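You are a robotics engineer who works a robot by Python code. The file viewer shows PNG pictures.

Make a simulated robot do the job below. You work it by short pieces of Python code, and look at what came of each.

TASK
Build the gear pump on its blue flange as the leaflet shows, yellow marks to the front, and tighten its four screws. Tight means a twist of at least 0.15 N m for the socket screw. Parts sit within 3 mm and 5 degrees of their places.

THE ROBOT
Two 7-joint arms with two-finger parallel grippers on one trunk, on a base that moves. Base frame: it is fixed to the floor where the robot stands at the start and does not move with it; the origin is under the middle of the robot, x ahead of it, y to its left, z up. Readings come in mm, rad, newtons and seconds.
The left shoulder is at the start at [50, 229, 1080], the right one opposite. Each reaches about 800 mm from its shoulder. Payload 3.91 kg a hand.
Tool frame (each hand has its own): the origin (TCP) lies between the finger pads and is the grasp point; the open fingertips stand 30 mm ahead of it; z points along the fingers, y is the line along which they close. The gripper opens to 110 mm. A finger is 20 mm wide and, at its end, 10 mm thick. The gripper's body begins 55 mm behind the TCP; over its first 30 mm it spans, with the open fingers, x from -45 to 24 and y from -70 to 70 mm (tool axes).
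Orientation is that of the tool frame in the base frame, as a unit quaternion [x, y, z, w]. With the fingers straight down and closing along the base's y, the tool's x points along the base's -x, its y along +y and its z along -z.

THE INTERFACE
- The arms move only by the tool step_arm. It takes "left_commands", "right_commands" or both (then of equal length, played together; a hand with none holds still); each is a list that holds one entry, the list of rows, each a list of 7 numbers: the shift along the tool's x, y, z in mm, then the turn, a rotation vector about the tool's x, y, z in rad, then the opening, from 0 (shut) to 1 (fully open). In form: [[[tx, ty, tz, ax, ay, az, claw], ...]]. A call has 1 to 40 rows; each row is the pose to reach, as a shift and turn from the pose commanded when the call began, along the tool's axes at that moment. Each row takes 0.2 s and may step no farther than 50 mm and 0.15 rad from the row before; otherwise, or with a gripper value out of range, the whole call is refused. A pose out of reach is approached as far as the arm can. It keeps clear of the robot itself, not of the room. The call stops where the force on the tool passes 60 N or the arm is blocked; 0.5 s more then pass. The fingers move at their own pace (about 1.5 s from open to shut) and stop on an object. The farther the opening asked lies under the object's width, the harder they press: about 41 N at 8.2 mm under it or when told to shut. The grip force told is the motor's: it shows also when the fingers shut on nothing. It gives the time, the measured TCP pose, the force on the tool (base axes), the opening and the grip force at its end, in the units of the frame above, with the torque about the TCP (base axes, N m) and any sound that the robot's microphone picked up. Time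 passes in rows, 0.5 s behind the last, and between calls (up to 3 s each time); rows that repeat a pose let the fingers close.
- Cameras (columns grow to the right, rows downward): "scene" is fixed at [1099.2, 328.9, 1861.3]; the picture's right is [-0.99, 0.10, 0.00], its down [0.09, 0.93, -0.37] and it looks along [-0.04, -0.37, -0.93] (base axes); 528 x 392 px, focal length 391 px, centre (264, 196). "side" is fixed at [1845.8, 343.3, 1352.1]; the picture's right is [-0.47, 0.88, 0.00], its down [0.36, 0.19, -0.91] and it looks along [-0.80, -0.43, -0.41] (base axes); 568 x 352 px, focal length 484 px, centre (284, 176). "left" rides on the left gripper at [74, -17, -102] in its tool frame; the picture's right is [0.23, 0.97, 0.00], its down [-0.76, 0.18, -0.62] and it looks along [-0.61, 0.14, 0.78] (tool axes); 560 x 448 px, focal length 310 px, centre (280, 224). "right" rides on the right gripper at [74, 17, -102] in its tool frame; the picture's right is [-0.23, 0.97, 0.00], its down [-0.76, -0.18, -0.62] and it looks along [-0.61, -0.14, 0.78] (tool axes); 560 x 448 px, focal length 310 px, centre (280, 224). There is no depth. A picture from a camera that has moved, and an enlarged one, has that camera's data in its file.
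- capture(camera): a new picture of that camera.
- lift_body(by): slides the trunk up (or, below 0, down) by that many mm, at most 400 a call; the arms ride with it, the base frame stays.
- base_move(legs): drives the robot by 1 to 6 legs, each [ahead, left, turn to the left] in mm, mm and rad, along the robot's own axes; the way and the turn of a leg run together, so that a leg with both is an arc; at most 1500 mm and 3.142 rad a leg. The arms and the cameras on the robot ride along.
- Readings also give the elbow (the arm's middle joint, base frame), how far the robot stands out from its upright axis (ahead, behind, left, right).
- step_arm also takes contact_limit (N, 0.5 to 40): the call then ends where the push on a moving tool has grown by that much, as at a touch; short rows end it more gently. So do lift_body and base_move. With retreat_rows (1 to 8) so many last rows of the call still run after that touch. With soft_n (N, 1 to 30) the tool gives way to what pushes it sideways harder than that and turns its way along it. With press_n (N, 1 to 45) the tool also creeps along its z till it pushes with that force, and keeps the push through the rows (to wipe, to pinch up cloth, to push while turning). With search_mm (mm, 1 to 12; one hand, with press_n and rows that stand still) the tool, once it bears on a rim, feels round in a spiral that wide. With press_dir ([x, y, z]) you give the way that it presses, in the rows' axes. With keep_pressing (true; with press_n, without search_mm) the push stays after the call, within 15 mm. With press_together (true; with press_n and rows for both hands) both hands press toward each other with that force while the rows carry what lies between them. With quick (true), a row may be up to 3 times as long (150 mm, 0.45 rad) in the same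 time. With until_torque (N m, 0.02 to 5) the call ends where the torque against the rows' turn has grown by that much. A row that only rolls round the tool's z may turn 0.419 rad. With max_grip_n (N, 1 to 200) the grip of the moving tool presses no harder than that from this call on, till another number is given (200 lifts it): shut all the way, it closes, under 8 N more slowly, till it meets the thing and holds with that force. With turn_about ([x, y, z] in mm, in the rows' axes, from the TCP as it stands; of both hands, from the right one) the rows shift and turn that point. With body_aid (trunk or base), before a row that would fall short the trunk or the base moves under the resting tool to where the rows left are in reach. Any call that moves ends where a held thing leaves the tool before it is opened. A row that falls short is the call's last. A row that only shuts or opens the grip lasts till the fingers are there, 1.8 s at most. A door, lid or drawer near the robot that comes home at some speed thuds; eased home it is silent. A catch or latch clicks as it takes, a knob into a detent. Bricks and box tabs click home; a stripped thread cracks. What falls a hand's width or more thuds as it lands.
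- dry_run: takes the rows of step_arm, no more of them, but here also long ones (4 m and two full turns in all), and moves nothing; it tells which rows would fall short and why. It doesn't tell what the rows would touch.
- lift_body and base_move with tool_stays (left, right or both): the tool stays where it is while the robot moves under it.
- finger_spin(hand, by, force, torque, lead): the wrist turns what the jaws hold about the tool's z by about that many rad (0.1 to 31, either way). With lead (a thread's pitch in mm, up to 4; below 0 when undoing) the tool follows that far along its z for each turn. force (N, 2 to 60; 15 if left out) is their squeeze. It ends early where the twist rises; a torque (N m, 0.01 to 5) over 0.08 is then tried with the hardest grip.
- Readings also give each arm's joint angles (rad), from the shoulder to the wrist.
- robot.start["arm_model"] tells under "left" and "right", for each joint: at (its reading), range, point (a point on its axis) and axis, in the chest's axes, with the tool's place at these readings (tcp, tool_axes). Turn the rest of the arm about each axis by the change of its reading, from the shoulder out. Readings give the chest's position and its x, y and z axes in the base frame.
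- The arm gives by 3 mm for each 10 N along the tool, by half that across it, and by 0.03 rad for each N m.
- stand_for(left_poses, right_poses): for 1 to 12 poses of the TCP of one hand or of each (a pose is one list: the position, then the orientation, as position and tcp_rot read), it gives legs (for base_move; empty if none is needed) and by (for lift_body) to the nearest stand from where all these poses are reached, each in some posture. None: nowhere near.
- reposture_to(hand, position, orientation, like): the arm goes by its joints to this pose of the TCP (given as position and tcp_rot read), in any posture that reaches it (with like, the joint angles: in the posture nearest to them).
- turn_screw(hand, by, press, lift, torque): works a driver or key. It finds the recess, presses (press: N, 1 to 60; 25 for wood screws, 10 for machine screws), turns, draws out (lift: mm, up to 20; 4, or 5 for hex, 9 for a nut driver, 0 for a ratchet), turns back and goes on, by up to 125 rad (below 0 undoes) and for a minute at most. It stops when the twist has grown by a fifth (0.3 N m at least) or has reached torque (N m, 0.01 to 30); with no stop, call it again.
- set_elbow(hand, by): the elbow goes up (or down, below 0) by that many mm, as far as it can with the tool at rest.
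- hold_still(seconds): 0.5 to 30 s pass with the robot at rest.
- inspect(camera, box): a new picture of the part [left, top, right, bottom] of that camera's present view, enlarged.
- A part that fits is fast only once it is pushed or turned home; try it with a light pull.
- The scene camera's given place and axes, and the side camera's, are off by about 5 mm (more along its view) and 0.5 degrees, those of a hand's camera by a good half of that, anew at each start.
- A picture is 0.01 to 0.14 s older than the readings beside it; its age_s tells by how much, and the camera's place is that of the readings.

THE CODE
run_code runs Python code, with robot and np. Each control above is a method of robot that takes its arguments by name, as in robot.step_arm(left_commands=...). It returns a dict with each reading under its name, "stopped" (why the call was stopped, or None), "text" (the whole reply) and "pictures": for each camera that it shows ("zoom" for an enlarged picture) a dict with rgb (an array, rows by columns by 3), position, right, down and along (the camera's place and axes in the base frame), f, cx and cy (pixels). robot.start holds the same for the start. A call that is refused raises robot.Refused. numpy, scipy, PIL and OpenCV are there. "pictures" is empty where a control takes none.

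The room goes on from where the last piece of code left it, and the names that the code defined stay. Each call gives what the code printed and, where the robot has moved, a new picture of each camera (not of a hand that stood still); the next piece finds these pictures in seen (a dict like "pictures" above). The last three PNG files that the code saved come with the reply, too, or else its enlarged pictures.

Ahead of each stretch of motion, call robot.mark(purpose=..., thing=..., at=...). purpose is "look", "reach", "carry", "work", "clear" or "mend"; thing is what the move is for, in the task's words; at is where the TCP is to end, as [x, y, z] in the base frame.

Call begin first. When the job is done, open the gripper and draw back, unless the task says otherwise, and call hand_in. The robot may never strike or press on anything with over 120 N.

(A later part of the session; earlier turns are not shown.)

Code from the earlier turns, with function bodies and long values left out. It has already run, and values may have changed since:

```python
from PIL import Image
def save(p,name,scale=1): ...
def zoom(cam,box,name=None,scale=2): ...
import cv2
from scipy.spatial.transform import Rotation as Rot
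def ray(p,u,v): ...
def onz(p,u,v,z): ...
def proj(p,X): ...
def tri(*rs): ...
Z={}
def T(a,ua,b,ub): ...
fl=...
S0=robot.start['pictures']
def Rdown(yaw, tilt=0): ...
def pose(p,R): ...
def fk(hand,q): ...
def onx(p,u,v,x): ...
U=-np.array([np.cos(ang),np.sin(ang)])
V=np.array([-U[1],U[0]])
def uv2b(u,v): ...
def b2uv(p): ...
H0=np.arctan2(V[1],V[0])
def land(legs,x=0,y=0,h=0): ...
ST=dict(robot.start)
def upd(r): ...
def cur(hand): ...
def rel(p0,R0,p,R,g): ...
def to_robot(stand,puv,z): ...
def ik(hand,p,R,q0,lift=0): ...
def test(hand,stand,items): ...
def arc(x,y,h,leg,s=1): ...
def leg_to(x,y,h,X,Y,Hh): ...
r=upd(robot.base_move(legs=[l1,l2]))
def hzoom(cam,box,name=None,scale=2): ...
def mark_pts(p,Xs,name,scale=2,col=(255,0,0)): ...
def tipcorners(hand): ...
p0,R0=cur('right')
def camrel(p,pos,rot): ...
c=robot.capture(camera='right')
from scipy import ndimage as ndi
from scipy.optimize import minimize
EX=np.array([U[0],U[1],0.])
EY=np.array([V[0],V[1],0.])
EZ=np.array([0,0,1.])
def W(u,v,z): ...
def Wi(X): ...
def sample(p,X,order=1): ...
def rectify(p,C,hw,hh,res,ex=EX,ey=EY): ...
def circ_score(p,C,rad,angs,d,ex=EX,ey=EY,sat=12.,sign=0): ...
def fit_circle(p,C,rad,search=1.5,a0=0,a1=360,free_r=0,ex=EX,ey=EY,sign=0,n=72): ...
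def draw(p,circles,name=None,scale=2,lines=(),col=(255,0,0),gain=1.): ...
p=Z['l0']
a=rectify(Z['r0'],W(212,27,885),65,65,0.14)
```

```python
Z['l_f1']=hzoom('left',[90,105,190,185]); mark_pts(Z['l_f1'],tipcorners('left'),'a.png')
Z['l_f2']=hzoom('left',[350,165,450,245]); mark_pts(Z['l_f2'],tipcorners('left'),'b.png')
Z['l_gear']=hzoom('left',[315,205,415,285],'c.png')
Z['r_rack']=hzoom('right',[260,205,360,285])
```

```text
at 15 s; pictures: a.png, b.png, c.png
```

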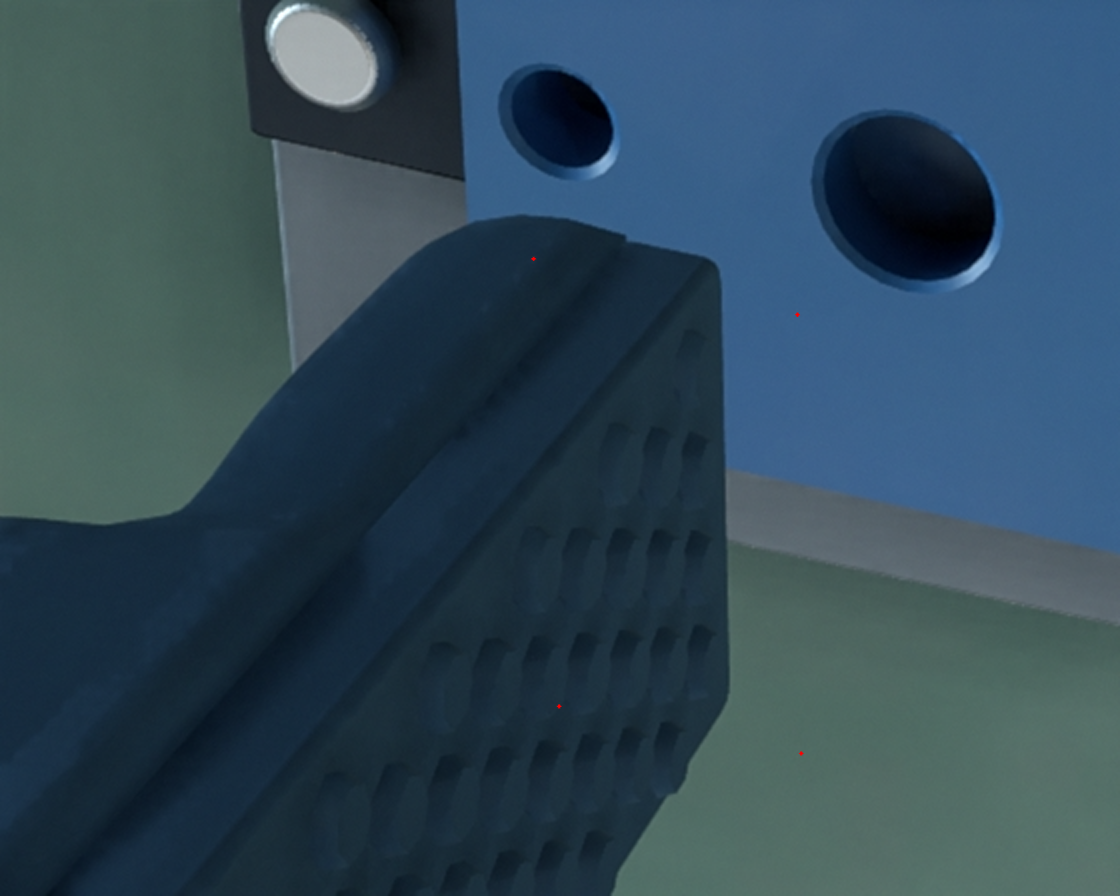

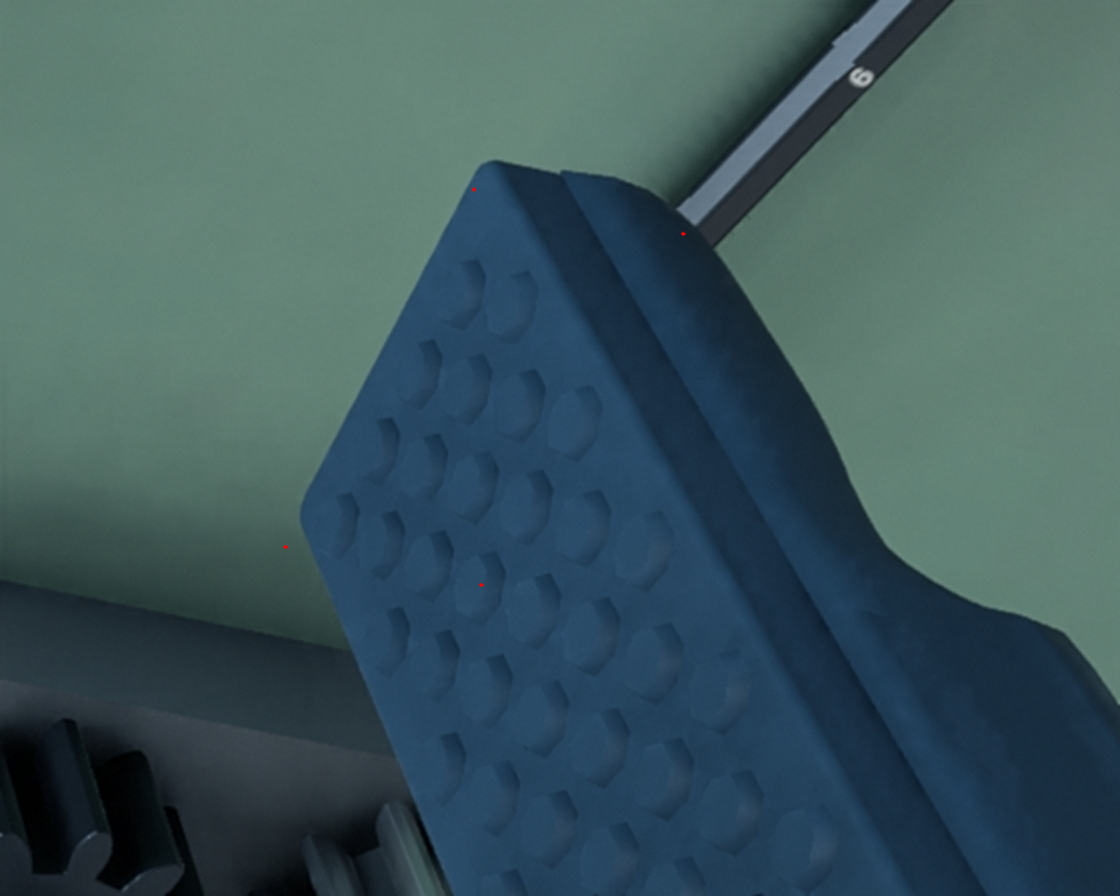

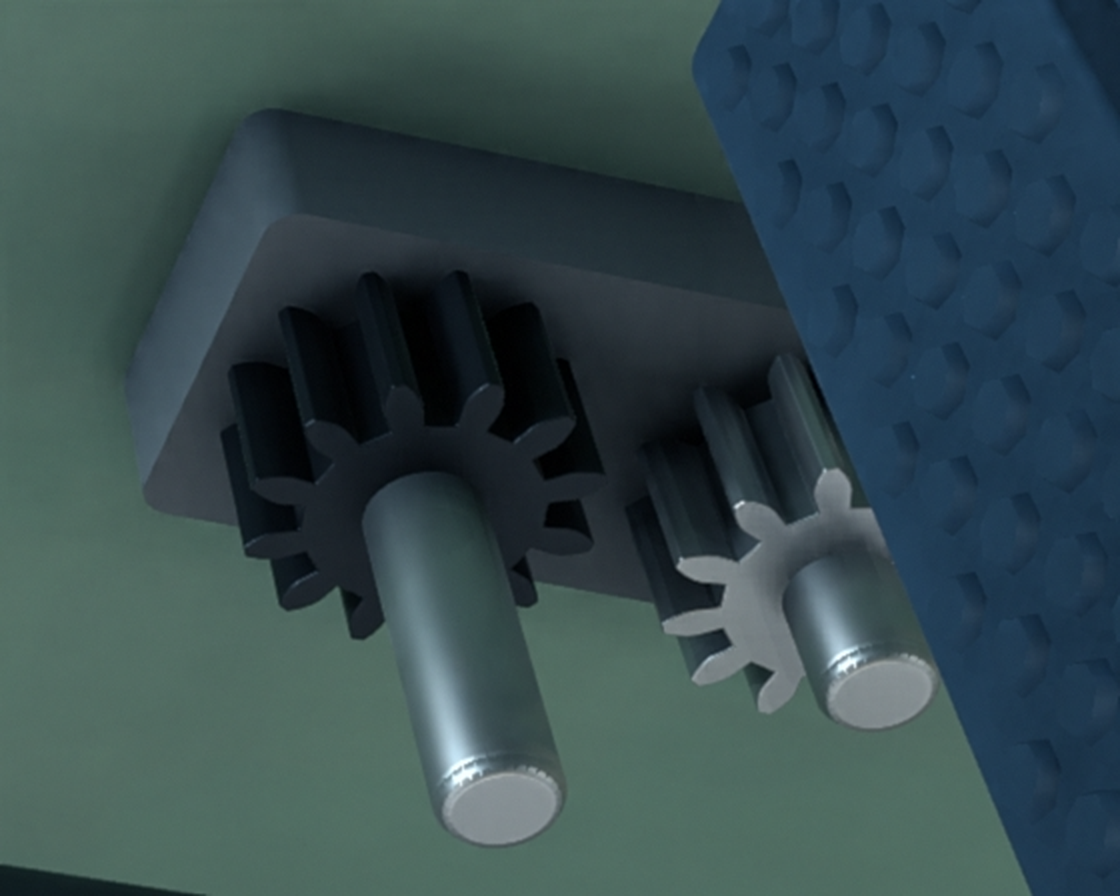

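```python
def nomcam(hand):
    if hand=='right': t=np.array([74,17,-102.]);al=np.array([-0.6063,-0.1418,0.7824]);ri=np.array([-0.2288,0.9734,0])
    else: t=np.array([74,-17,-102.]);al=np.array([-0.608,0.1397,0.7817]);ri=np.array([0.225,0.9744,0])
    al/=np.linalg.norm(al); ri=ri-al*(ri@al); ri/=np.linalg.norm(ri)
    return t,Rot.from_matrix(np.array([ri,np.cross(al,ri),al]).T)
def picR(p): 
    M=np.array([p['right'],p['down'],p['along']]).T; u,_,vt=np.linalg.svd(M); return Rot.from_matrix(u@vt)
def fkbase(hand,s=None):
    s=s or ST
    pp,RR,_=fk(hand,s[hand+'_joint angles']); C=Rot.from_matrix(np.array(s['chest axes']).T)
    return np.array(s['chest position'])+C.apply(pp), C*Rot.from_matrix(RR)
PAR={};PRI={};OBS=[];SHOT={};PICS={}
def addpar(n,val,sig): PAR[n]=np.array(val,float); PRI[n]=(np.array(val,float),np.array(sig,float)*np.ones(len(val)))
for c in('scene','side'): addpar('cam_'+c,np.zeros(6),[6,6,6,.009,.009,.009])
for c in('left','right'): addpar('cam_'+c,np.zeros(6),[3,3,3,.005,.005,.005])
addpar('pad',[9.7,30.,0.],[0.5,0.15,0.3])
def newshot(hand,p):
    key=(hand,ST['t'])
    if key not in SHOT:
        p1,R1=cur(hand); tn,Rn=nomcam(hand); R2=picR(p)*Rn.inv(); p3,R3=fkbase(hand)
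        R=Rot.concatenate([R1,R2,R3]).mean(); p2=np.array(p['position'])-R.apply(tn)
        SHOT[key]=dict(p=0.35*p1+0.25*p2+0.4*p3,R=R,raw=(p1,p2,p3,R1,R2,R3),w=ST[hand+'_gripper_width'])
        addpar(key,np.zeros(6),[.6,.6,.6,.0012,.0012,.0012])
    return key
def toolpose(key,P=None):
    P=P or PAR; d=P[key]; s=SHOT[key]; return s['p']+d[:3],Rot.from_rotvec(d[3:])*s['R']
def handeye(hand,P=None):
    P=P or PAR; d=P['cam_'+hand]; tn,Rn=nomcam(hand); return tn+d[:3],Rot.from_rotvec(d[3:])*Rn
def campose(p,P=None):
    P=P or PAR
    if p['cam'] in('scene','side'):
        d=P['cam_'+p['cam']]; return p['pos0']+d[:3],Rot.from_rotvec(d[3:])*p['R0']
    tp,tR=toolpose(p['shot'],P); t,R=handeye(p['cam'],P); return tp+tR.apply(t),tR*R
def refresh(p):
    t,R=campose(p); M=R.as_matrix(); p['position']=t;p['right'],p['down'],p['along']=M.T; return p
def reg(p,cam):
    p['cam']=cam
    if 'pos0' not in p:
        p['pos0']=np.array(p['position'],float);p['R0']=picR(p)
        if cam in('left','right'): p['shot']=newshot(cam,p)
        PICS[id(p)]=p
    return refresh(p)
def look(cam,box=None,name=None,scale=2):
    p=robot.capture(camera=cam)['pictures'][cam] if box is None else zoom(cam,box)
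    reg(p,cam)
    if name: save(p,name,scale)
    return p
PAT={'sLB':(-44,19),'pL':(-47,5),'sLF':(-44,-19),'gL':(-18,0),'gR':(18,0),'sRB':(44,19),'pR':(47,0),'sRF':(44,-19)}
def point(n,P=None):
    P=P or PAR
    if n[0]=='free': return W(*P[n[1]])
    if n[0]=='part':
        u,v,z,a=P[n[1]]; l=n[2]; x,y=l[:2]
        return W(u+x*np.cos(a)-y*np.sin(a),v+x*np.sin(a)+y*np.cos(a),z+(l[2] if len(l)>2 else 0))
    if n[0]=='tip':
        tp,tR=toolpose(n[1],P); wx,zz,dy=P['pad']; return tp+tR.apply([n[2]*wx,n[3]*(SHOT[n[1]]['w']/2+dy),zz])
def obs(p,n,uv,sig=0.6): OBS.append((p,n,np.array(uv,float),sig))
def deps(o):
    p,n=o[:2]; d=['cam_'+p['cam']]+([p['shot']] if 'shot' in p else [])
    return d+([n[1]] if n[0]!='tip' else ['pad',n[1]])
def resid1(o,P,cache):
    p,n,uv,sig=o; k=p.get('shot',p['cam'])
    if k not in cache: t,R=campose(p,P); cache[k]=(t,R.as_matrix())
    t,M=cache[k]; c=(point(n,P)-t)@M
    return (np.array([p['cx']+p['f']*c[0]/c[2],p['cy']+p['f']*c[1]/c[2]])-uv)/sig
def solve(only=None,iters=6,verbose=True):
    names=[n for n in PAR if only is None or n in only]
    idx={};k=0
    for n in names: idx[n]=k;k+=len(PAR[n])
    os_=[o for o in OBS if any(d in idx for d in deps(o))]
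    by={n:[i for i,o in enumerate(os_) if n in deps(o)] for n in names}
    for it in range(iters):
        cache={}; r0=np.array([resid1(o,PAR,cache) for o in os_]).reshape(-1,2)
        J=np.zeros((len(os_),2,k))
        for n in names:
            for j in range(len(PAR[n])):
                if not by[n]: continue
                h=1e-5; P=dict(PAR); P[n]=PAR[n].copy(); P[n][j]+=h; cache={}
                J[by[n],:,idx[n]+j]=(np.array([resid1(os_[i],P,cache) for i in by[n]])-r0[by[n]])/h
        e=np.linalg.norm(r0,axis=1); w=np.ones(len(e)) if it<2 else 1/np.sqrt(1+(e/2.5)**2)
        Jw=(J*w[:,None,None]).reshape(-1,k); rw=(r0*w[:,None]).ravel()
        sg=np.concatenate([PRI[n][1] for n in names]); dv=np.concatenate([PAR[n]-PRI[n][0] for n in names])
        Hh=Jw.T@Jw+np.diag(1/sg**2); dx=-np.linalg.solve(Hh,Jw.T@rw+dv/sg**2)
        for n in names: PAR[n]=PAR[n]+dx[idx[n]:idx[n]+len(PAR[n])]
    cov=np.sqrt(np.diag(np.linalg.inv(Hh))); SD={n:cov[idx[n]:idx[n]+len(PAR[n])] for n in names}
    cache={}; e=np.array([np.linalg.norm(resid1(o,PAR,cache)) for o in os_])
    for p in PICS.values(): refresh(p)
    if verbose:
        print('n',len(e),'rms',np.sqrt((e**2).mean()).round(2),'worst',[(os_[i][0]['cam'],os_[i][1][1:],round(e[i],1)) for i in np.argsort(-e)[:4]])
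    return SD
for k,p in Z.items():
    cam=p.get('cam') or ('scene' if k.startswith('sc') else 'side'); reg(p,cam)
addpar('flange',[0,0,878.7,0],[50,50,50,.1]); addpar('body',[212,27,885,np.radians(119)],[50,50,50,.5])
HR={'sLB':4.75,'pL':4.75,'sLF':4.75,'gL':8.,'gR':8.,'sRB':4.75,'pR':4.75,'sRF':4.75}
def obs_circle(p,n,rad,uv=None,search=1.0,sig=0.5,free_r=0,quiet=False,**kw):
    X=point(n)
    if uv is not None: X=onz(p,*uv,X[2])
    C,rr,s=fit_circle(p,X,rad,search,free_r=free_r,**kw); obs(p,n,proj(p,C),sig)
    if not quiet: print(p['cam'],n[1:],(Wi(C)-Wi(X))[:2],round(rr,2),round(s,2))
    return C,rr
for (nm,l),(a,b) in zip(PAT.items(),fl):
    obs_circle(Z['sc_fl'],('part','flange',l),HR[nm],np.array(a)/2,free_r=.25,search=.6)
    obs_circle(Z['sd_fl'],('part','flange',l),HR[nm],np.array(b)/2,free_r=.25,search=.6)
```

```text
scene ('flange', (-44, 19)) [ 0.15 -0.71] 4.03 2.26
side ('flange', (-44, 19)) [ 0.16 -0.06] 4.77 2.08
scene ('flange', (-47, 5)) [ 0.23 -0.6 ] 4.16 2.35
side ('flange', (-47, 5)) [-0.2   0.02] 4.98 2.07
scene ('flange', (-44, -19)) [ 0.4  -0.45] 4.02 2.32
side ('flange', (-44, -19)) [ 0.12 -0.02] 4.85 2.07
scene ('flange', (-18, 0)) [ 0.25 -0.53] 7.33 2.17
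side ('flange', (-18, 0)) [-0.18 -0.18] 8.04 2.03
scene ('flange', (18, 0)) [-0.03 -0.55] 7.28 2.12
side ('flange', (18, 0)) [0.09 0.08] 8.07 2.08
scene ('flange', (44, 19)) [ 0.09 -0.53] 4.02 2.36
side ('flange', (44, 19)) [ 0.22 -0.06] 4.81 1.99
scene ('flange', (47, 0)) [ 0.63 -0.17] 4.51 2.15
side ('flange', (47, 0)) [ 0.1  -0.04] 4.94 2.07
scene ('flange', (44, -19)) [ 0.46 -0.12] 4.37 2.15
side ('flange', (44, -19)) [0.25 0.22] 4.8 2.08
at 15 s; pictures: none, as the robot has not moved
```

```python
OBS.clear()
def fit_tpl(p,C,tpl,search=1.0,ex=EX,ey=EY,n=72):
    C=np.array(C,float); ez=np.cross(ex,ey)
    mmpp=np.linalg.norm(C-p['position'])/p['f']; d=max(0.15,0.65*mmpp)
    def sc(G,d):
        s=0
        for t in tpl:
            a0,a1=(t[2],t[3]) if len(t)>2 else (0,360)
            s=s+circ_score(p,G+t[0]*ez,t[1],np.radians(np.linspace(a0,a1,n,endpoint=False)),d,ex,ey,sign=t[4] if len(t)>4 else 0)
        return s/len(tpl)
    st=max(0.12,search/14); g=np.arange(-search,search+1e-6,st)
    s=sc(C+g[:,None,None]*ex+g[None,:,None]*ey,max(d,st)); i,j=np.unravel_index(s.argmax(),s.shape)
    x0=np.array([g[i],g[j]]); o=minimize(lambda x:-sc(C+x[0]*ex+x[1]*ey,d),x0,method='Nelder-Mead',options=dict(initial_simplex=x0+np.r_[np.zeros((1,2)),0.12*np.eye(2)],xatol=.005,fatol=1e-5))
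    return C+o.x[0]*ex+o.x[1]*ey,-o.fun
def obs_tpl(p,n,tpl,uv=None,search=1.0,sig=None,quiet=False,off=(0,0,0),minscore=0):
    X=point(n)+off
    if uv is not None: X=onz(p,*uv,X[2])
    C,s=fit_tpl(p,X,tpl,search)
    mmpp=np.linalg.norm(C-p['position'])/p['f']
    if s>=minscore: obs(p,n,proj(p,C),sig or max(0.4,0.06/mmpp))
    if not quiet: print(p['cam'],n[1:],(Wi(C)-Wi(X))[:2],round(s,2))
    return C
TF={k:([(0,8.05),(-.8,7.25)] if k[0]=='g' else [(0,4.85),(-.8,4.05)]) for k in PAT}
TB={k:([(0,22.2),(-.8,21.4)] if k[0]=='g' else [(0,5.25),(-.8,4.45)]) for k in PAT}
for (nm,l),(a,b) in zip(PAT.items(),fl):
    obs_tpl(Z['sc_fl'],('part','flange',l),TF[nm],np.array(a)/2,search=.6,quiet=1)
    obs_tpl(Z['sd_fl'],('part','flange',l),TF[nm][:1],np.array(b)/2,search=.6,quiet=1)
    if nm!='sRB': obs_tpl(Z['l0'],('part','flange',l),TF[nm],search=3,off=W(2.5,-2.5,0)-W(0,0,0))
bd={'sRB':((345,263),(502,469),(841,450)),'pR':((421,221),(498,437),(782,501)),'sRF':((506,204),(515,407),(712,535)),'sLF':((669,579),(846,441),(467,291)),'pL':((570,632),(857,483),(542,214)),'sLB':((504,641),(845,507),(602,183))}
for nm,(a,b,c) in bd.items():
    n=('part','body',PAT[nm])
    obs_tpl(Z['sc_body'],n,TB[nm],np.array(a)/2,search=.5,quiet=1);obs_tpl(Z['sd_rack'],n,TB[nm][:1],np.array(b)/2,search=.5,quiet=1);obs_tpl(Z['r0'],n,TB[nm],np.array(c)/2,search=.5,quiet=1)
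def freept(nm,views,sig=0.8):
    X,e=tri(*[ray(Z[k],u[0]/2,u[1]/2) for k,u in views]); addpar(nm,Wi(X),[50,50,50])
    for k,u in views: obs(Z[k],('free',nm),np.array(u)/2,sig)
freept('pin1',[('sc_rack',(145,299)),('sd_rack',(321,287)),('r0',(820,751))])
freept('pin2',[('sc_rack',(309,324)),('sd_rack',(406,244)),('r0',(663,775))])
for i,(a,b) in enumerate([((478,332),(487,174)),((643,356),(564,134)),((809,380),(637,97)),((976,405),(707,62))]): freept('scr%d'%(i+1),[('sc_rack',a),('sd_rack',b)])
freept('idl',[('sc_gear',(355,131)),('sd_gear',(412,266)),('l_gear',(880,693))])
freept('drv',[('sc_gear',(507,119)),('sd_gear',(577,79)),('l_gear',(501,808))])
for nm,(a,b) in zip(['bA1','bA2','cRF','cRB','cLF','cLB','cG','bB1','bB2'],[((147,370),(170,504)),((180,452),(301,518)),((386,415),(496,370)),((463,480),(643,354)),((570,257),(514,221)),((648,319),(651,207)),((480,399),(574,316)),((899,365),(902,130)),((864,449),(955,172))]): freept(nm,[('sc_back',a),('sd_back',b)])
for k,sy,c1,c2 in [('r_f1',-1,(610,201),(793,540)),('r_f2',1,(294,237),(297,665)),('l_f1',-1,(719,260),(729,703)),('l_f2',1,(488,155),(297,515))]:
    obs(Z[k],('tip',Z[k]['shot'],1,sy),np.array(c1)/2,2.); obs(Z[k],('tip',Z[k]['shot'],-1,sy),np.array(c2)/2,2.5)
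for nm in('sRF','pR','sRB','gR'): obs_tpl(Z['r1'],('part','flange',PAT[nm]),TF[nm],search=4)
SD=solve()
np.set_printoptions(precision=3)
for n in PAR: print(n,PAR[n],SD[n])
```

```text
left ('flange', (-44, 19)) [-0.32  0.48] 1.57
left ('flange', (-47, 5)) [-0.3   0.35] 1.59
left ('flange', (-44, -19)) [-0.37 -0.06] 1.59
left ('flange', (-18, 0)) [0.08 0.24] 1.48
left ('flange', (18, 0)) [0.66 0.3 ] 1.56
left ('flange', (47, 0)) [1.07 0.37] 1.65
left ('flange', (44, -19)) [1.02 0.05] 1.71
right ('flange', (44, -19)) [1.5  1.77] 1.8
right ('flange', (47, 0)) [1.52 1.84] 1.67
right ('flange', (44, 19)) [1.6  1.85] 1.85
right ('flange', (18, 0)) [1.5  1.95] 1.73
n 91 rms 0.45 worst [('right', (('right', 15.5), -1, 1), np.float64(1.7)), ('scene', ('body', (47, 0)), np.float64(1.3)), ('right', (('right', 15.5), -1, -1), np.float64(1.1)), ('scene', ('pin1',), np.float64(1.0))]
cam_scene [ 0.775  5.67  -1.112 -0.001  0.001  0.002] [2.92  2.445 1.332 0.003 0.003 0.002]
cam_side [-2.286 -2.282  0.294  0.001 -0.     0.005] [1.092 1.594 1.827 0.002 0.002 0.002]
cam_left [-2.81   2.209  3.432 -0.003 -0.002 -0.001] [0.576 0.459 0.714 0.002 0.003 0.002]
cam_right [ 1.027  2.024 -1.433  0.002  0.001 -0.007] [0.536 0.454 0.73  0.002 0.003 0.002]
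pad [ 9.739 29.994  0.098] [0.093 0.15  0.271]
('right', 15.5) [ 0.258 -0.11  -0.052 -0.    -0.    -0.   ] [0.511 0.518 0.524 0.001 0.001 0.001]
('left', 15.5) [-0.249  0.075  0.06  -0.    -0.     0.   ] [0.51  0.515 0.523 0.001 0.001 0.001]
flange [ -1.068  -0.732 879.691   0.002] [0.556 0.694 0.869 0.002]
body [211.374  27.25  885.406   2.082] [0.546 0.697 0.941 0.002]
pin1 [188.557 129.818 909.95 ] [0.663 0.816 1.087]
pin2 [228.755 129.815 909.929] [0.669 0.832 1.109]
scr1 [268.378 130.472 919.028] [0.744 0.863 1.195]
scr2 [308.127 130.351 919.476] [0.764 0.891 1.226]
scr3 [348.013 130.447 919.443] [0.795 0.925 1.262]
scr4 [387.996 130.407 919.288] [0.837 0.963 1.298]
idl [-267.544  109.269  903.994] [0.743 0.937 1.005]
drv [-215.359  109.26   932.192] [0.681 0.871 0.982]
bA1 [-270.023  401.344  856.012] [1.069 1.342 1.388]
bA2 [-250.682  370.742  856.094] [1.025 1.278 1.344]
cRF [-182.515  392.175  862.132] [1.027 1.25  1.361]
cRB [-151.019  370.764  862.297] [0.997 1.202 1.336]
cLF [-133.587  465.161  862.494] [1.105 1.354 1.471]
cLB [-101.744  443.959  862.571] [1.075 1.302 1.445]
cG [-152.148  403.3    862.173] [1.035 1.254 1.38 ]
bB1 [-14.156 443.233 856.381] [1.079 1.301 1.481]
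bB2 [-20.359 408.015 856.28 ] [1.036 1.23  1.425]
at 15 s; pictures: none, as the robot has not moved
```

```python
from scipy.interpolate import PchipInterpolator
from scipy.spatial.transform import Slerp
GR={'left':1.0,'right':1.0}
def RT(yaw,tilt=0): return Rdown(H0+np.radians(yaw))*Rot.from_euler('y',np.radians(tilt))
def est(hand):
    k=(hand,ST['t'])
    if k in SHOT: return toolpose(k)
    p1,R1=cur(hand);p3,R3=fkbase(hand); return (p1+p3)/2,Rot.concatenate([R1,R3]).mean()
def path(hand,wps,g=None,speed=170.,wspeed=0.55,n=None,start=None,blend=25.,gfrac=(0,.7)):
    """wps: list of (p,R). Rounded corners, eased timing."""
    p0,R0=start or est(hand)
    Ps=[p0]+[np.array(w[0],float) for w in wps]; Rs=Rot.concatenate([R0]+[w[1] for w in wps])
    ln=np.array([max(np.linalg.norm(Ps[i+1]-Ps[i]),(Rs[i].inv()*Rs[i+1]).magnitude()*speed/wspeed,1e-3) for i in range(len(wps))])
    s=np.r_[0,np.cumsum(ln)]; L=s[-1]
    ss=np.linspace(0,L,801); P=np.stack([np.interp(ss,s,[p[k] for p in Ps]) for k in range(3)],1); par=ss.copy()
    for i in range(1,len(wps)):
        b=min(blend,ln[i-1]/2,ln[i]/2); m=np.abs(ss-s[i])<b; t=((ss[m]-s[i]+b)/(2*b))[:,None]
        A=Ps[i]+(Ps[i-1]-Ps[i])*b/ln[i-1];B=Ps[i]+(Ps[i+1]-Ps[i])*b/ln[i]; P[m]=(1-t)**2*A+2*t*(1-t)*Ps[i]+t**2*B
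    n=n or int(np.clip(np.ceil(L/speed/0.2+2),2,40))
    t=np.arange(1,n+1)/n; a=min(.5,2.5/n)
    e=np.where(t<a,t*t/(2*a),np.where(t>1-a,1-a-(1-t)**2/(2*a),t-a/2))/(1-a)
    sl=Slerp(s,Rs); g0=GR[hand]; g1=g0 if g is None else g
    rows=[]
    for ti,ei in zip(t,e):
        x=min(ei*L,L); p=np.array([np.interp(x,ss,P[:,k]) for k in range(3)])
        gg=g0+(g1-g0)*np.clip((ti-gfrac[0])/(gfrac[1]-gfrac[0]),0,1)
        rows.append(rel(p0,R0,p,sl(x),gg))
    return rows
def brief(r,hands):
    print('t',r['t'],'stopped:',r['stopped'])
    for h in hands:
        p,R=est(h); x=R.apply([-1,0,0]); z=R.apply([0,0,1])
        print(h,'uvz',Wi(p).round(2),'yaw %.2f'%np.degrees(np.arctan2(-x@EX,x@EY)),'lean',np.degrees([z@EX,z@EY]).round(2),'w',r[h+'_gripper_width'],'grip',r[h+'_finger_force'],'F',np.array([np.dot(r[h+'_wrist_force'],e) for e in(EX,EY,EZ)]).round(1),'T',r[h+'_ft_torque'],'q',r[h+'_joint angles'])
    std=('t:','left_','right_','trunk travel','robot x','stands out','chest ')
    for l in r['text'].split('\n'):
        if not l.startswith(std) or 'mean' in l: print('  >>',l)
def step(left=None,right=None,**kw):
    a={}
    if left is not None and right is not None:
        n=max(len(left),len(right)); left=left+[left[-1]]*(n-len(left)); right=right+[right[-1]]*(n-len(right))
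    if left is not None: a['left_commands']=[left]
    if right is not None: a['right_commands']=[right]
    r=upd(robot.step_arm(**a,**kw))
    if left is not None: GR['left']=left[-1][6]
    if right is not None: GR['right']=right[-1][6]
    brief(r,[h for h,x in(('left',left),('right',right)) if x is not None]); return r
def dry(left=None,right=None):
    a={}
    if left is not None and right is not None:
        n=max(len(left),len(right)); left=left+[left[-1]]*(n-len(left)); right=right+[right[-1]]*(n-len(right))
    if left is not None: a['left_commands']=[left]
    if right is not None: a['right_commands']=[right]
    t=robot.dry_run(**a)['text']; print('dry:',t); return 'every row is in reach' in t
def mark(purpose,thing,p): robot.mark(purpose=purpose,thing=thing,at=[round(float(x),1) for x in p])
pu,pv,pz=PAR['pin1']
tgt=W(pu,pv,952)
rr=path('right',[(W(pu,pv-10,985),RT(0)),(tgt,RT(0))],g=26/110)
rl=path('left',[(W(-230,-20,1077),RT(0))],g=62/110,n=len(rr))
if dry(rl,rr):
    mark('reach','dowel pin',tgt); r=step(rl,rr)
```

```text
dry: every row is in reach
t 17.9 stopped: None
left uvz [-231.4   -20.07 1076.24] yaw -0.19 lean [ 0.28 -0.13] w 62.6 grip 0.0 F [ 0.1 -0.8 -0.1] T [-0.01, -0.02, 0.03] q [2.053, 0.939, -1.623, 1.67, -1.241, 1.873, -2.384]
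right uvz [188.1  128.93 949.69] yaw -0.01 lean [ 0.17 -0.29] w 25.5 grip 0.1 F [-0.6  0.5  0.2] T [-0.02, -0.01, -0.02] q [1.698, 0.351, -1.6, 1.049, -1.473, 1.648, -2.428]
  >> left joints allow a turn about the tool's z of: [0.524, -5.585]
  >> right joints allow a turn about the tool's z of: [5.411, -0.524]
at 18 s; pictures: scene, right, left, side
```

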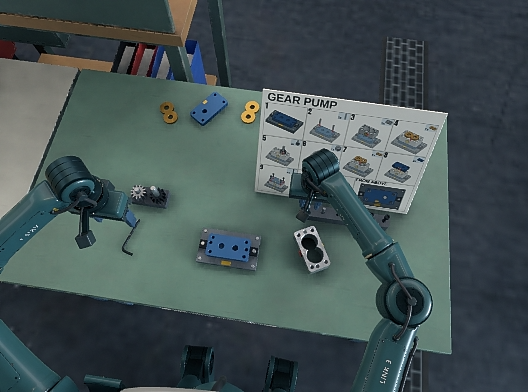

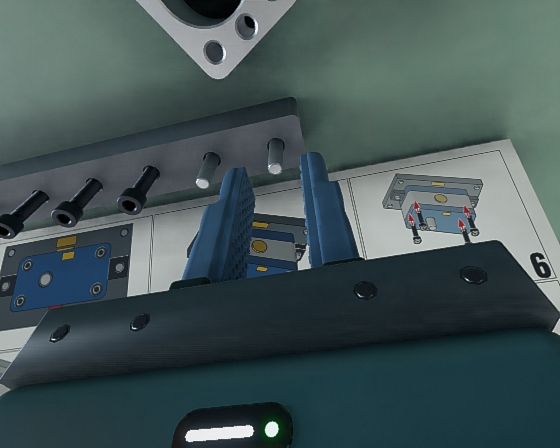

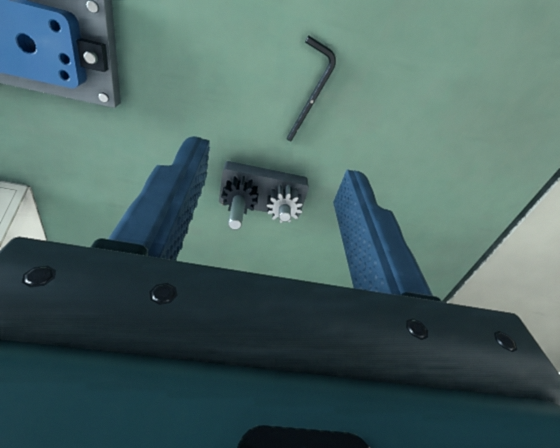

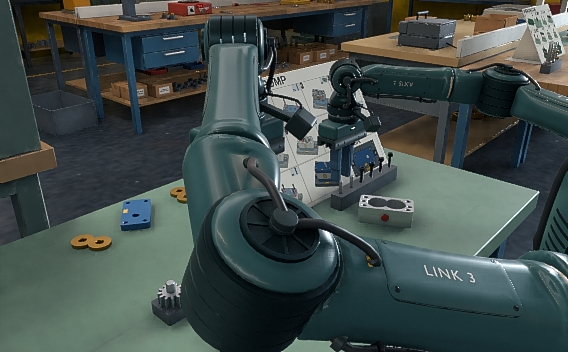

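```python
p1=look('right',[180,120,340,248]); p2=look('side',[315,130,405,210]); p3=look('right',[130,0,310,144]); p4=look('left',[0,0,140,112]); p5=look('left',[205,150,325,246])
def tips3d(key): return [point(('tip',key,sx,sy)) for sx in(1,-1) for sy in(-1,1)]
k=p1['shot']
cs=[(point(('free','pin1')),3.2),(point(('free','pin2')),3.2)]+[(X,0.15) for X in tips3d(k)]
draw(p1,cs,'a.png'); draw(p2,cs,'b.png')
print([ (x if isinstance(x,np.ndarray) else x.as_rotvec()) for x in SHOT[k]['raw']])
```

```text
[array([950.2,  -1. , 949.9]), array([952.146,  -3.859, 950.311]), array([951.012,  -0.46 , 949.483]), array([-2.48 , -1.919, -0.003]), array([-2.48 , -1.921, -0.002]), array([-2.48 , -1.921, -0.004])]
at 18 s; pictures: a.png, b.png
```

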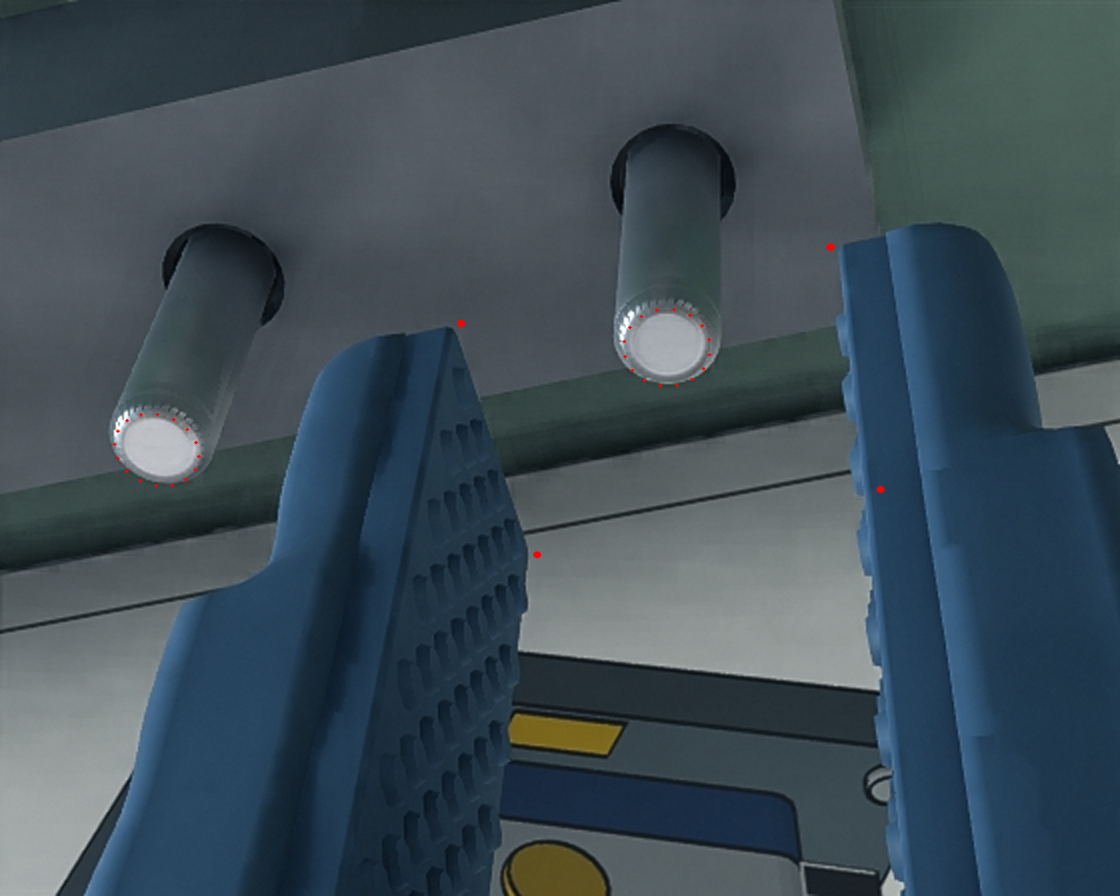

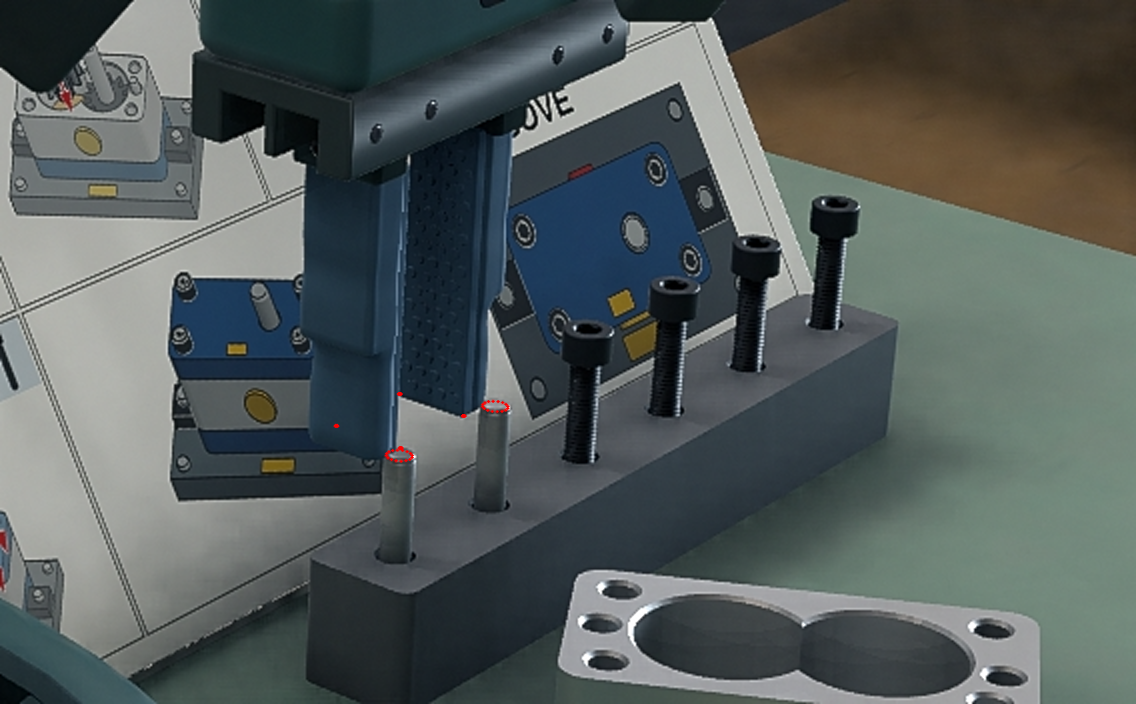

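```python
import inspect as _i
def newshot(hand,p=None):
    key=(hand,ST['t'])
    if key not in SHOT:
        p1,R1=cur(hand); tn,Rn=nomcam(hand); p3,R3=fkbase(hand)
        if p is None: p2,R2=p3,R3
        else: R2=picR(p)*Rn.inv(); p2=np.array(p['position'])-R2.apply(tn)
        R=Rot.concatenate([R1,R2,R3]).mean()
        SHOT[key]=dict(p=0.42*p1+0.13*p2+0.45*p3,R=R,raw=(p1,p2,p3,R1,R2,R3),w=ST[hand+'_gripper_width'])
        addpar(key,np.zeros(6),[.6,.6,.6,.0012,.0012,.0012])
    return key
for s in SHOT.values(): s['p']=0.42*s['raw'][0]+0.13*s['raw'][1]+0.45*s['raw'][2]
PRI['pad']=(np.array([9.8,30.,0.5]),np.array([.5,.15,.6]))
obs(p1,('tip',k,1,-1),np.array((450,326))/2,1.5);obs(p1,('tip',k,1,1),np.array((842,244))/2,1.5);obs(p1,('tip',k,-1,-1),np.array((528,557))/2,2)
obs(p1,('free','pin1'),np.array((667,344))/2,.6);obs(p1,('free','pin2'),np.array((159,446))/2,.6)
obs(p2,('tip',k,1,-1),np.array((465,416))/2,1.)
for nm in('sRB','pR','sRF'): obs_tpl(p3,('part','body',PAT[nm]),TB[nm],search=2) if nm!='sRB' else None
for nm in('sLB','pL','sLF','gL'): obs_tpl(p4,('part','flange',PAT[nm]),TF[nm],search=2)
for nm in('idl','drv'): obs_tpl(p5,('free',nm),[(0,5.6)],search=2)
SD=solve()
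for n in PAR: 
    if n[0]!='c' or n.startswith('cam'): print(n,PAR[n],SD[n])
draw(p5,[(point(('free',n)),5.6) for n in('idl','drv')],'a.png');
print(Wi(est('right')[0]))
```

```text
right ('body', (47, 0)) [-0.242 -0.066] 1.63
right ('body', (44, -19)) [-0.392 -0.132] 1.92
left ('flange', (-44, 19)) [-0.644 -0.585] 1.7
left ('flange', (-47, 5)) [-0.584 -0.538] 1.66
left ('flange', (-44, -19)) [-0.694 -0.549] 1.67
left ('flange', (-18, 0)) [-0.659 -0.58 ] 1.71
left ('idl',) [ 0.12  -0.544] 1.48
left ('drv',) [-0.117 -0.709] 1.48
n 105 rms 0.47 worst [('right', (('right', 15.5), -1, 1), np.float64(1.7)), ('right', (('right', 15.5), -1, -1), np.float64(1.2)), ('scene', ('body', (47, 0)), np.float64(1.2)), ('scene', ('pin1',), np.float64(1.1))]
cam_scene [ 1.433  6.582  0.56  -0.001  0.001  0.002] [2.815 2.359 1.216 0.002 0.003 0.001]
cam_side [-2.06  -1.253  1.879  0.001 -0.     0.004] [0.959 1.421 1.639 0.002 0.001 0.001]
cam_left [-1.9    1.875  1.36  -0.003 -0.    -0.002] [0.43  0.343 0.48  0.002 0.003 0.001]
cam_right [ 2.027  2.411 -3.465  0.003  0.002 -0.007] [0.42  0.377 0.494 0.002 0.002 0.001]
pad [ 9.889 30.007  0.973] [0.08  0.15  0.155]
('right', 15.5) [ 0.252 -0.034 -0.196  0.    -0.    -0.001] [0.45  0.418 0.478 0.001 0.001 0.001]
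('left', 15.5) [ 0.022 -0.001 -0.281 -0.    -0.    -0.   ] [0.399 0.395 0.412 0.001 0.001 0.001]
flange [ -1.157  -2.067 881.128   0.002] [0.367 0.474 0.573 0.001]
body [211.324  25.897 886.748   2.082] [0.359 0.473 0.604 0.002]
pin1 [188.682 128.6   911.254] [0.395 0.54  0.786]
pin2 [228.871 128.569 911.304] [0.45  0.551 0.797]
scr1 [268.379 129.153 920.317] [0.591 0.675 0.913]
scr2 [308.145 129.034 920.747] [0.615 0.7   0.941]
scr3 [348.052 129.132 920.694] [0.65  0.73  0.975]
scr4 [388.057 129.093 920.519] [0.696 0.764 1.008]
idl [-267.488  107.913  905.582] [0.467 0.711 0.737]
drv [-215.418  107.987  933.634] [0.411 0.641 0.695]
bA1 [-269.97   400.042  857.391] [0.787 1.173 1.145]
bA2 [-250.639  369.437  857.477] [0.752 1.108 1.099]
bB1 [-14.103 441.924 857.679] [0.825 1.147 1.214]
bB2 [-20.316 406.702 857.591] [0.789 1.075 1.16 ]
('right', 17.9) [-0.135 -0.068  0.281  0.     0.     0.   ] [0.384 0.402 0.467 0.001 0.001 0.001]
('left', 17.9) [-0.139  0.046  0.168  0.     0.     0.   ] [0.394 0.446 0.438 0.001 0.001 0.001]
[187.911 129.366 950.047]
at 18 s; pictures: a.png
```

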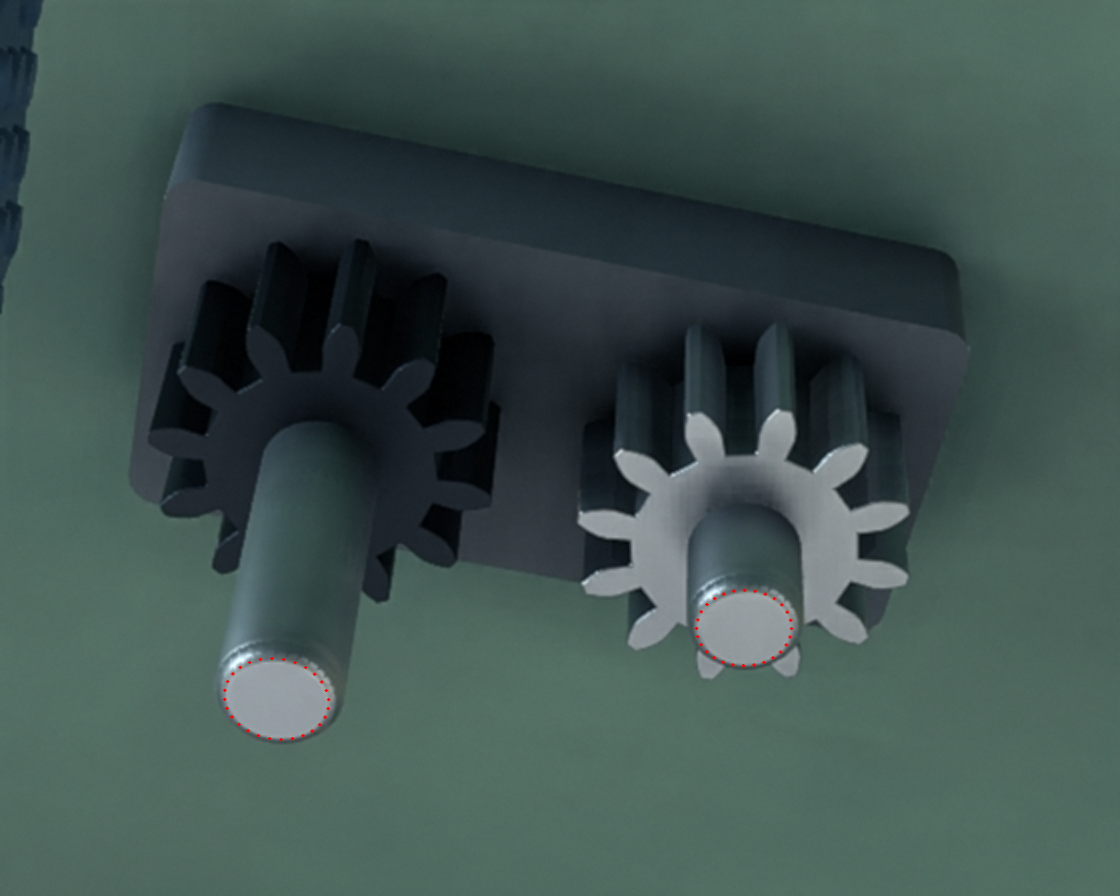

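```python
def grip_rows(rows,g=0.,n=1): return rows+[rows[-1][:6]+[float(g)]]*n
pu,pv,pz=PAR['pin1']; tgt=W(pu,pv,pz+10)
rr=path('right',[(tgt,RT(0))],speed=70)
mark('reach','dowel pin',tgt); r=step(right=grip_rows(rr+[rr[-1]]))
```

```text
t 19.8 stopped: None
right uvz [188.34 129.28 921.53] yaw 0.03 lean [0.05 0.26] w 6.3 grip 40.4 F [-0.6  0.9 -0.5] T [0.0, 0.04, -0.02] q [1.655, 0.367, -1.614, 1.082, -1.499, 1.593, -2.412]
  >> left_mean force: [-0.09, -0.18, 0.16]
  >> right_mean force: [0.21, 0.0, -0.2]
  >> right joints allow a turn about the tool's z of: [5.411, -0.524]
at 20 s; pictures: scene, right, side
```

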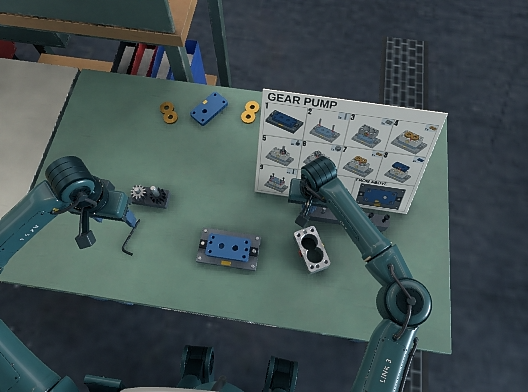

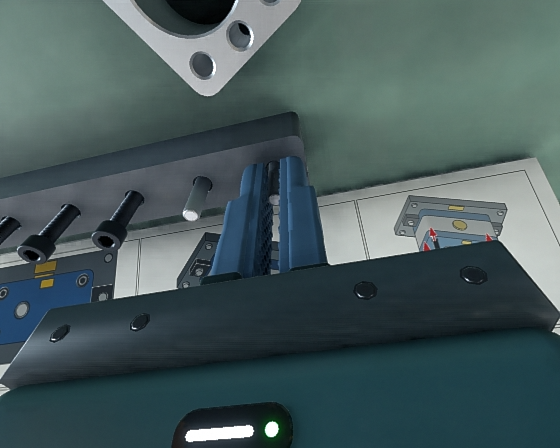

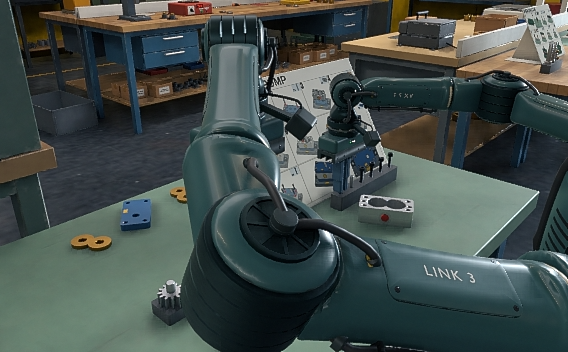

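```python
p0,R0=est('right'); hole=point(('part','flange',PAT['pL'])); print(Wi(hole))
tgt=hole+[0,0,79]
rr=path('right',[(p0+[0,0,58],RT(0)),(tgt+[0,0,14],RT(0)),(tgt,RT(0))],speed=140,blend=18)
if dry(right=rr):
    mark('carry','dowel pin',tgt); r=step(right=rr)
    p1=look('right',[210,85,340,189],'a.png'); p2=look('left',[0,0,140,112],'b.png')
```

```text
[-48.165   2.86  881.128]
dry: every row is in reach
t 23.2 stopped: None
right uvz [-47.77   2.99 964.51] yaw -0.06 lean [-0.41 -0.29] w 6.3 grip 41.4 F [-0.2 -0.3 -0.6] T [0.02, 0.01, 0.03] q [1.737, -0.089, -1.559, 1.162, -1.412, 1.628, -1.869]
  >> right joints allow a turn about the tool's z of: [5.236, -1.047]
at 23 s; pictures: scene, right, side, a.png, b.png
```

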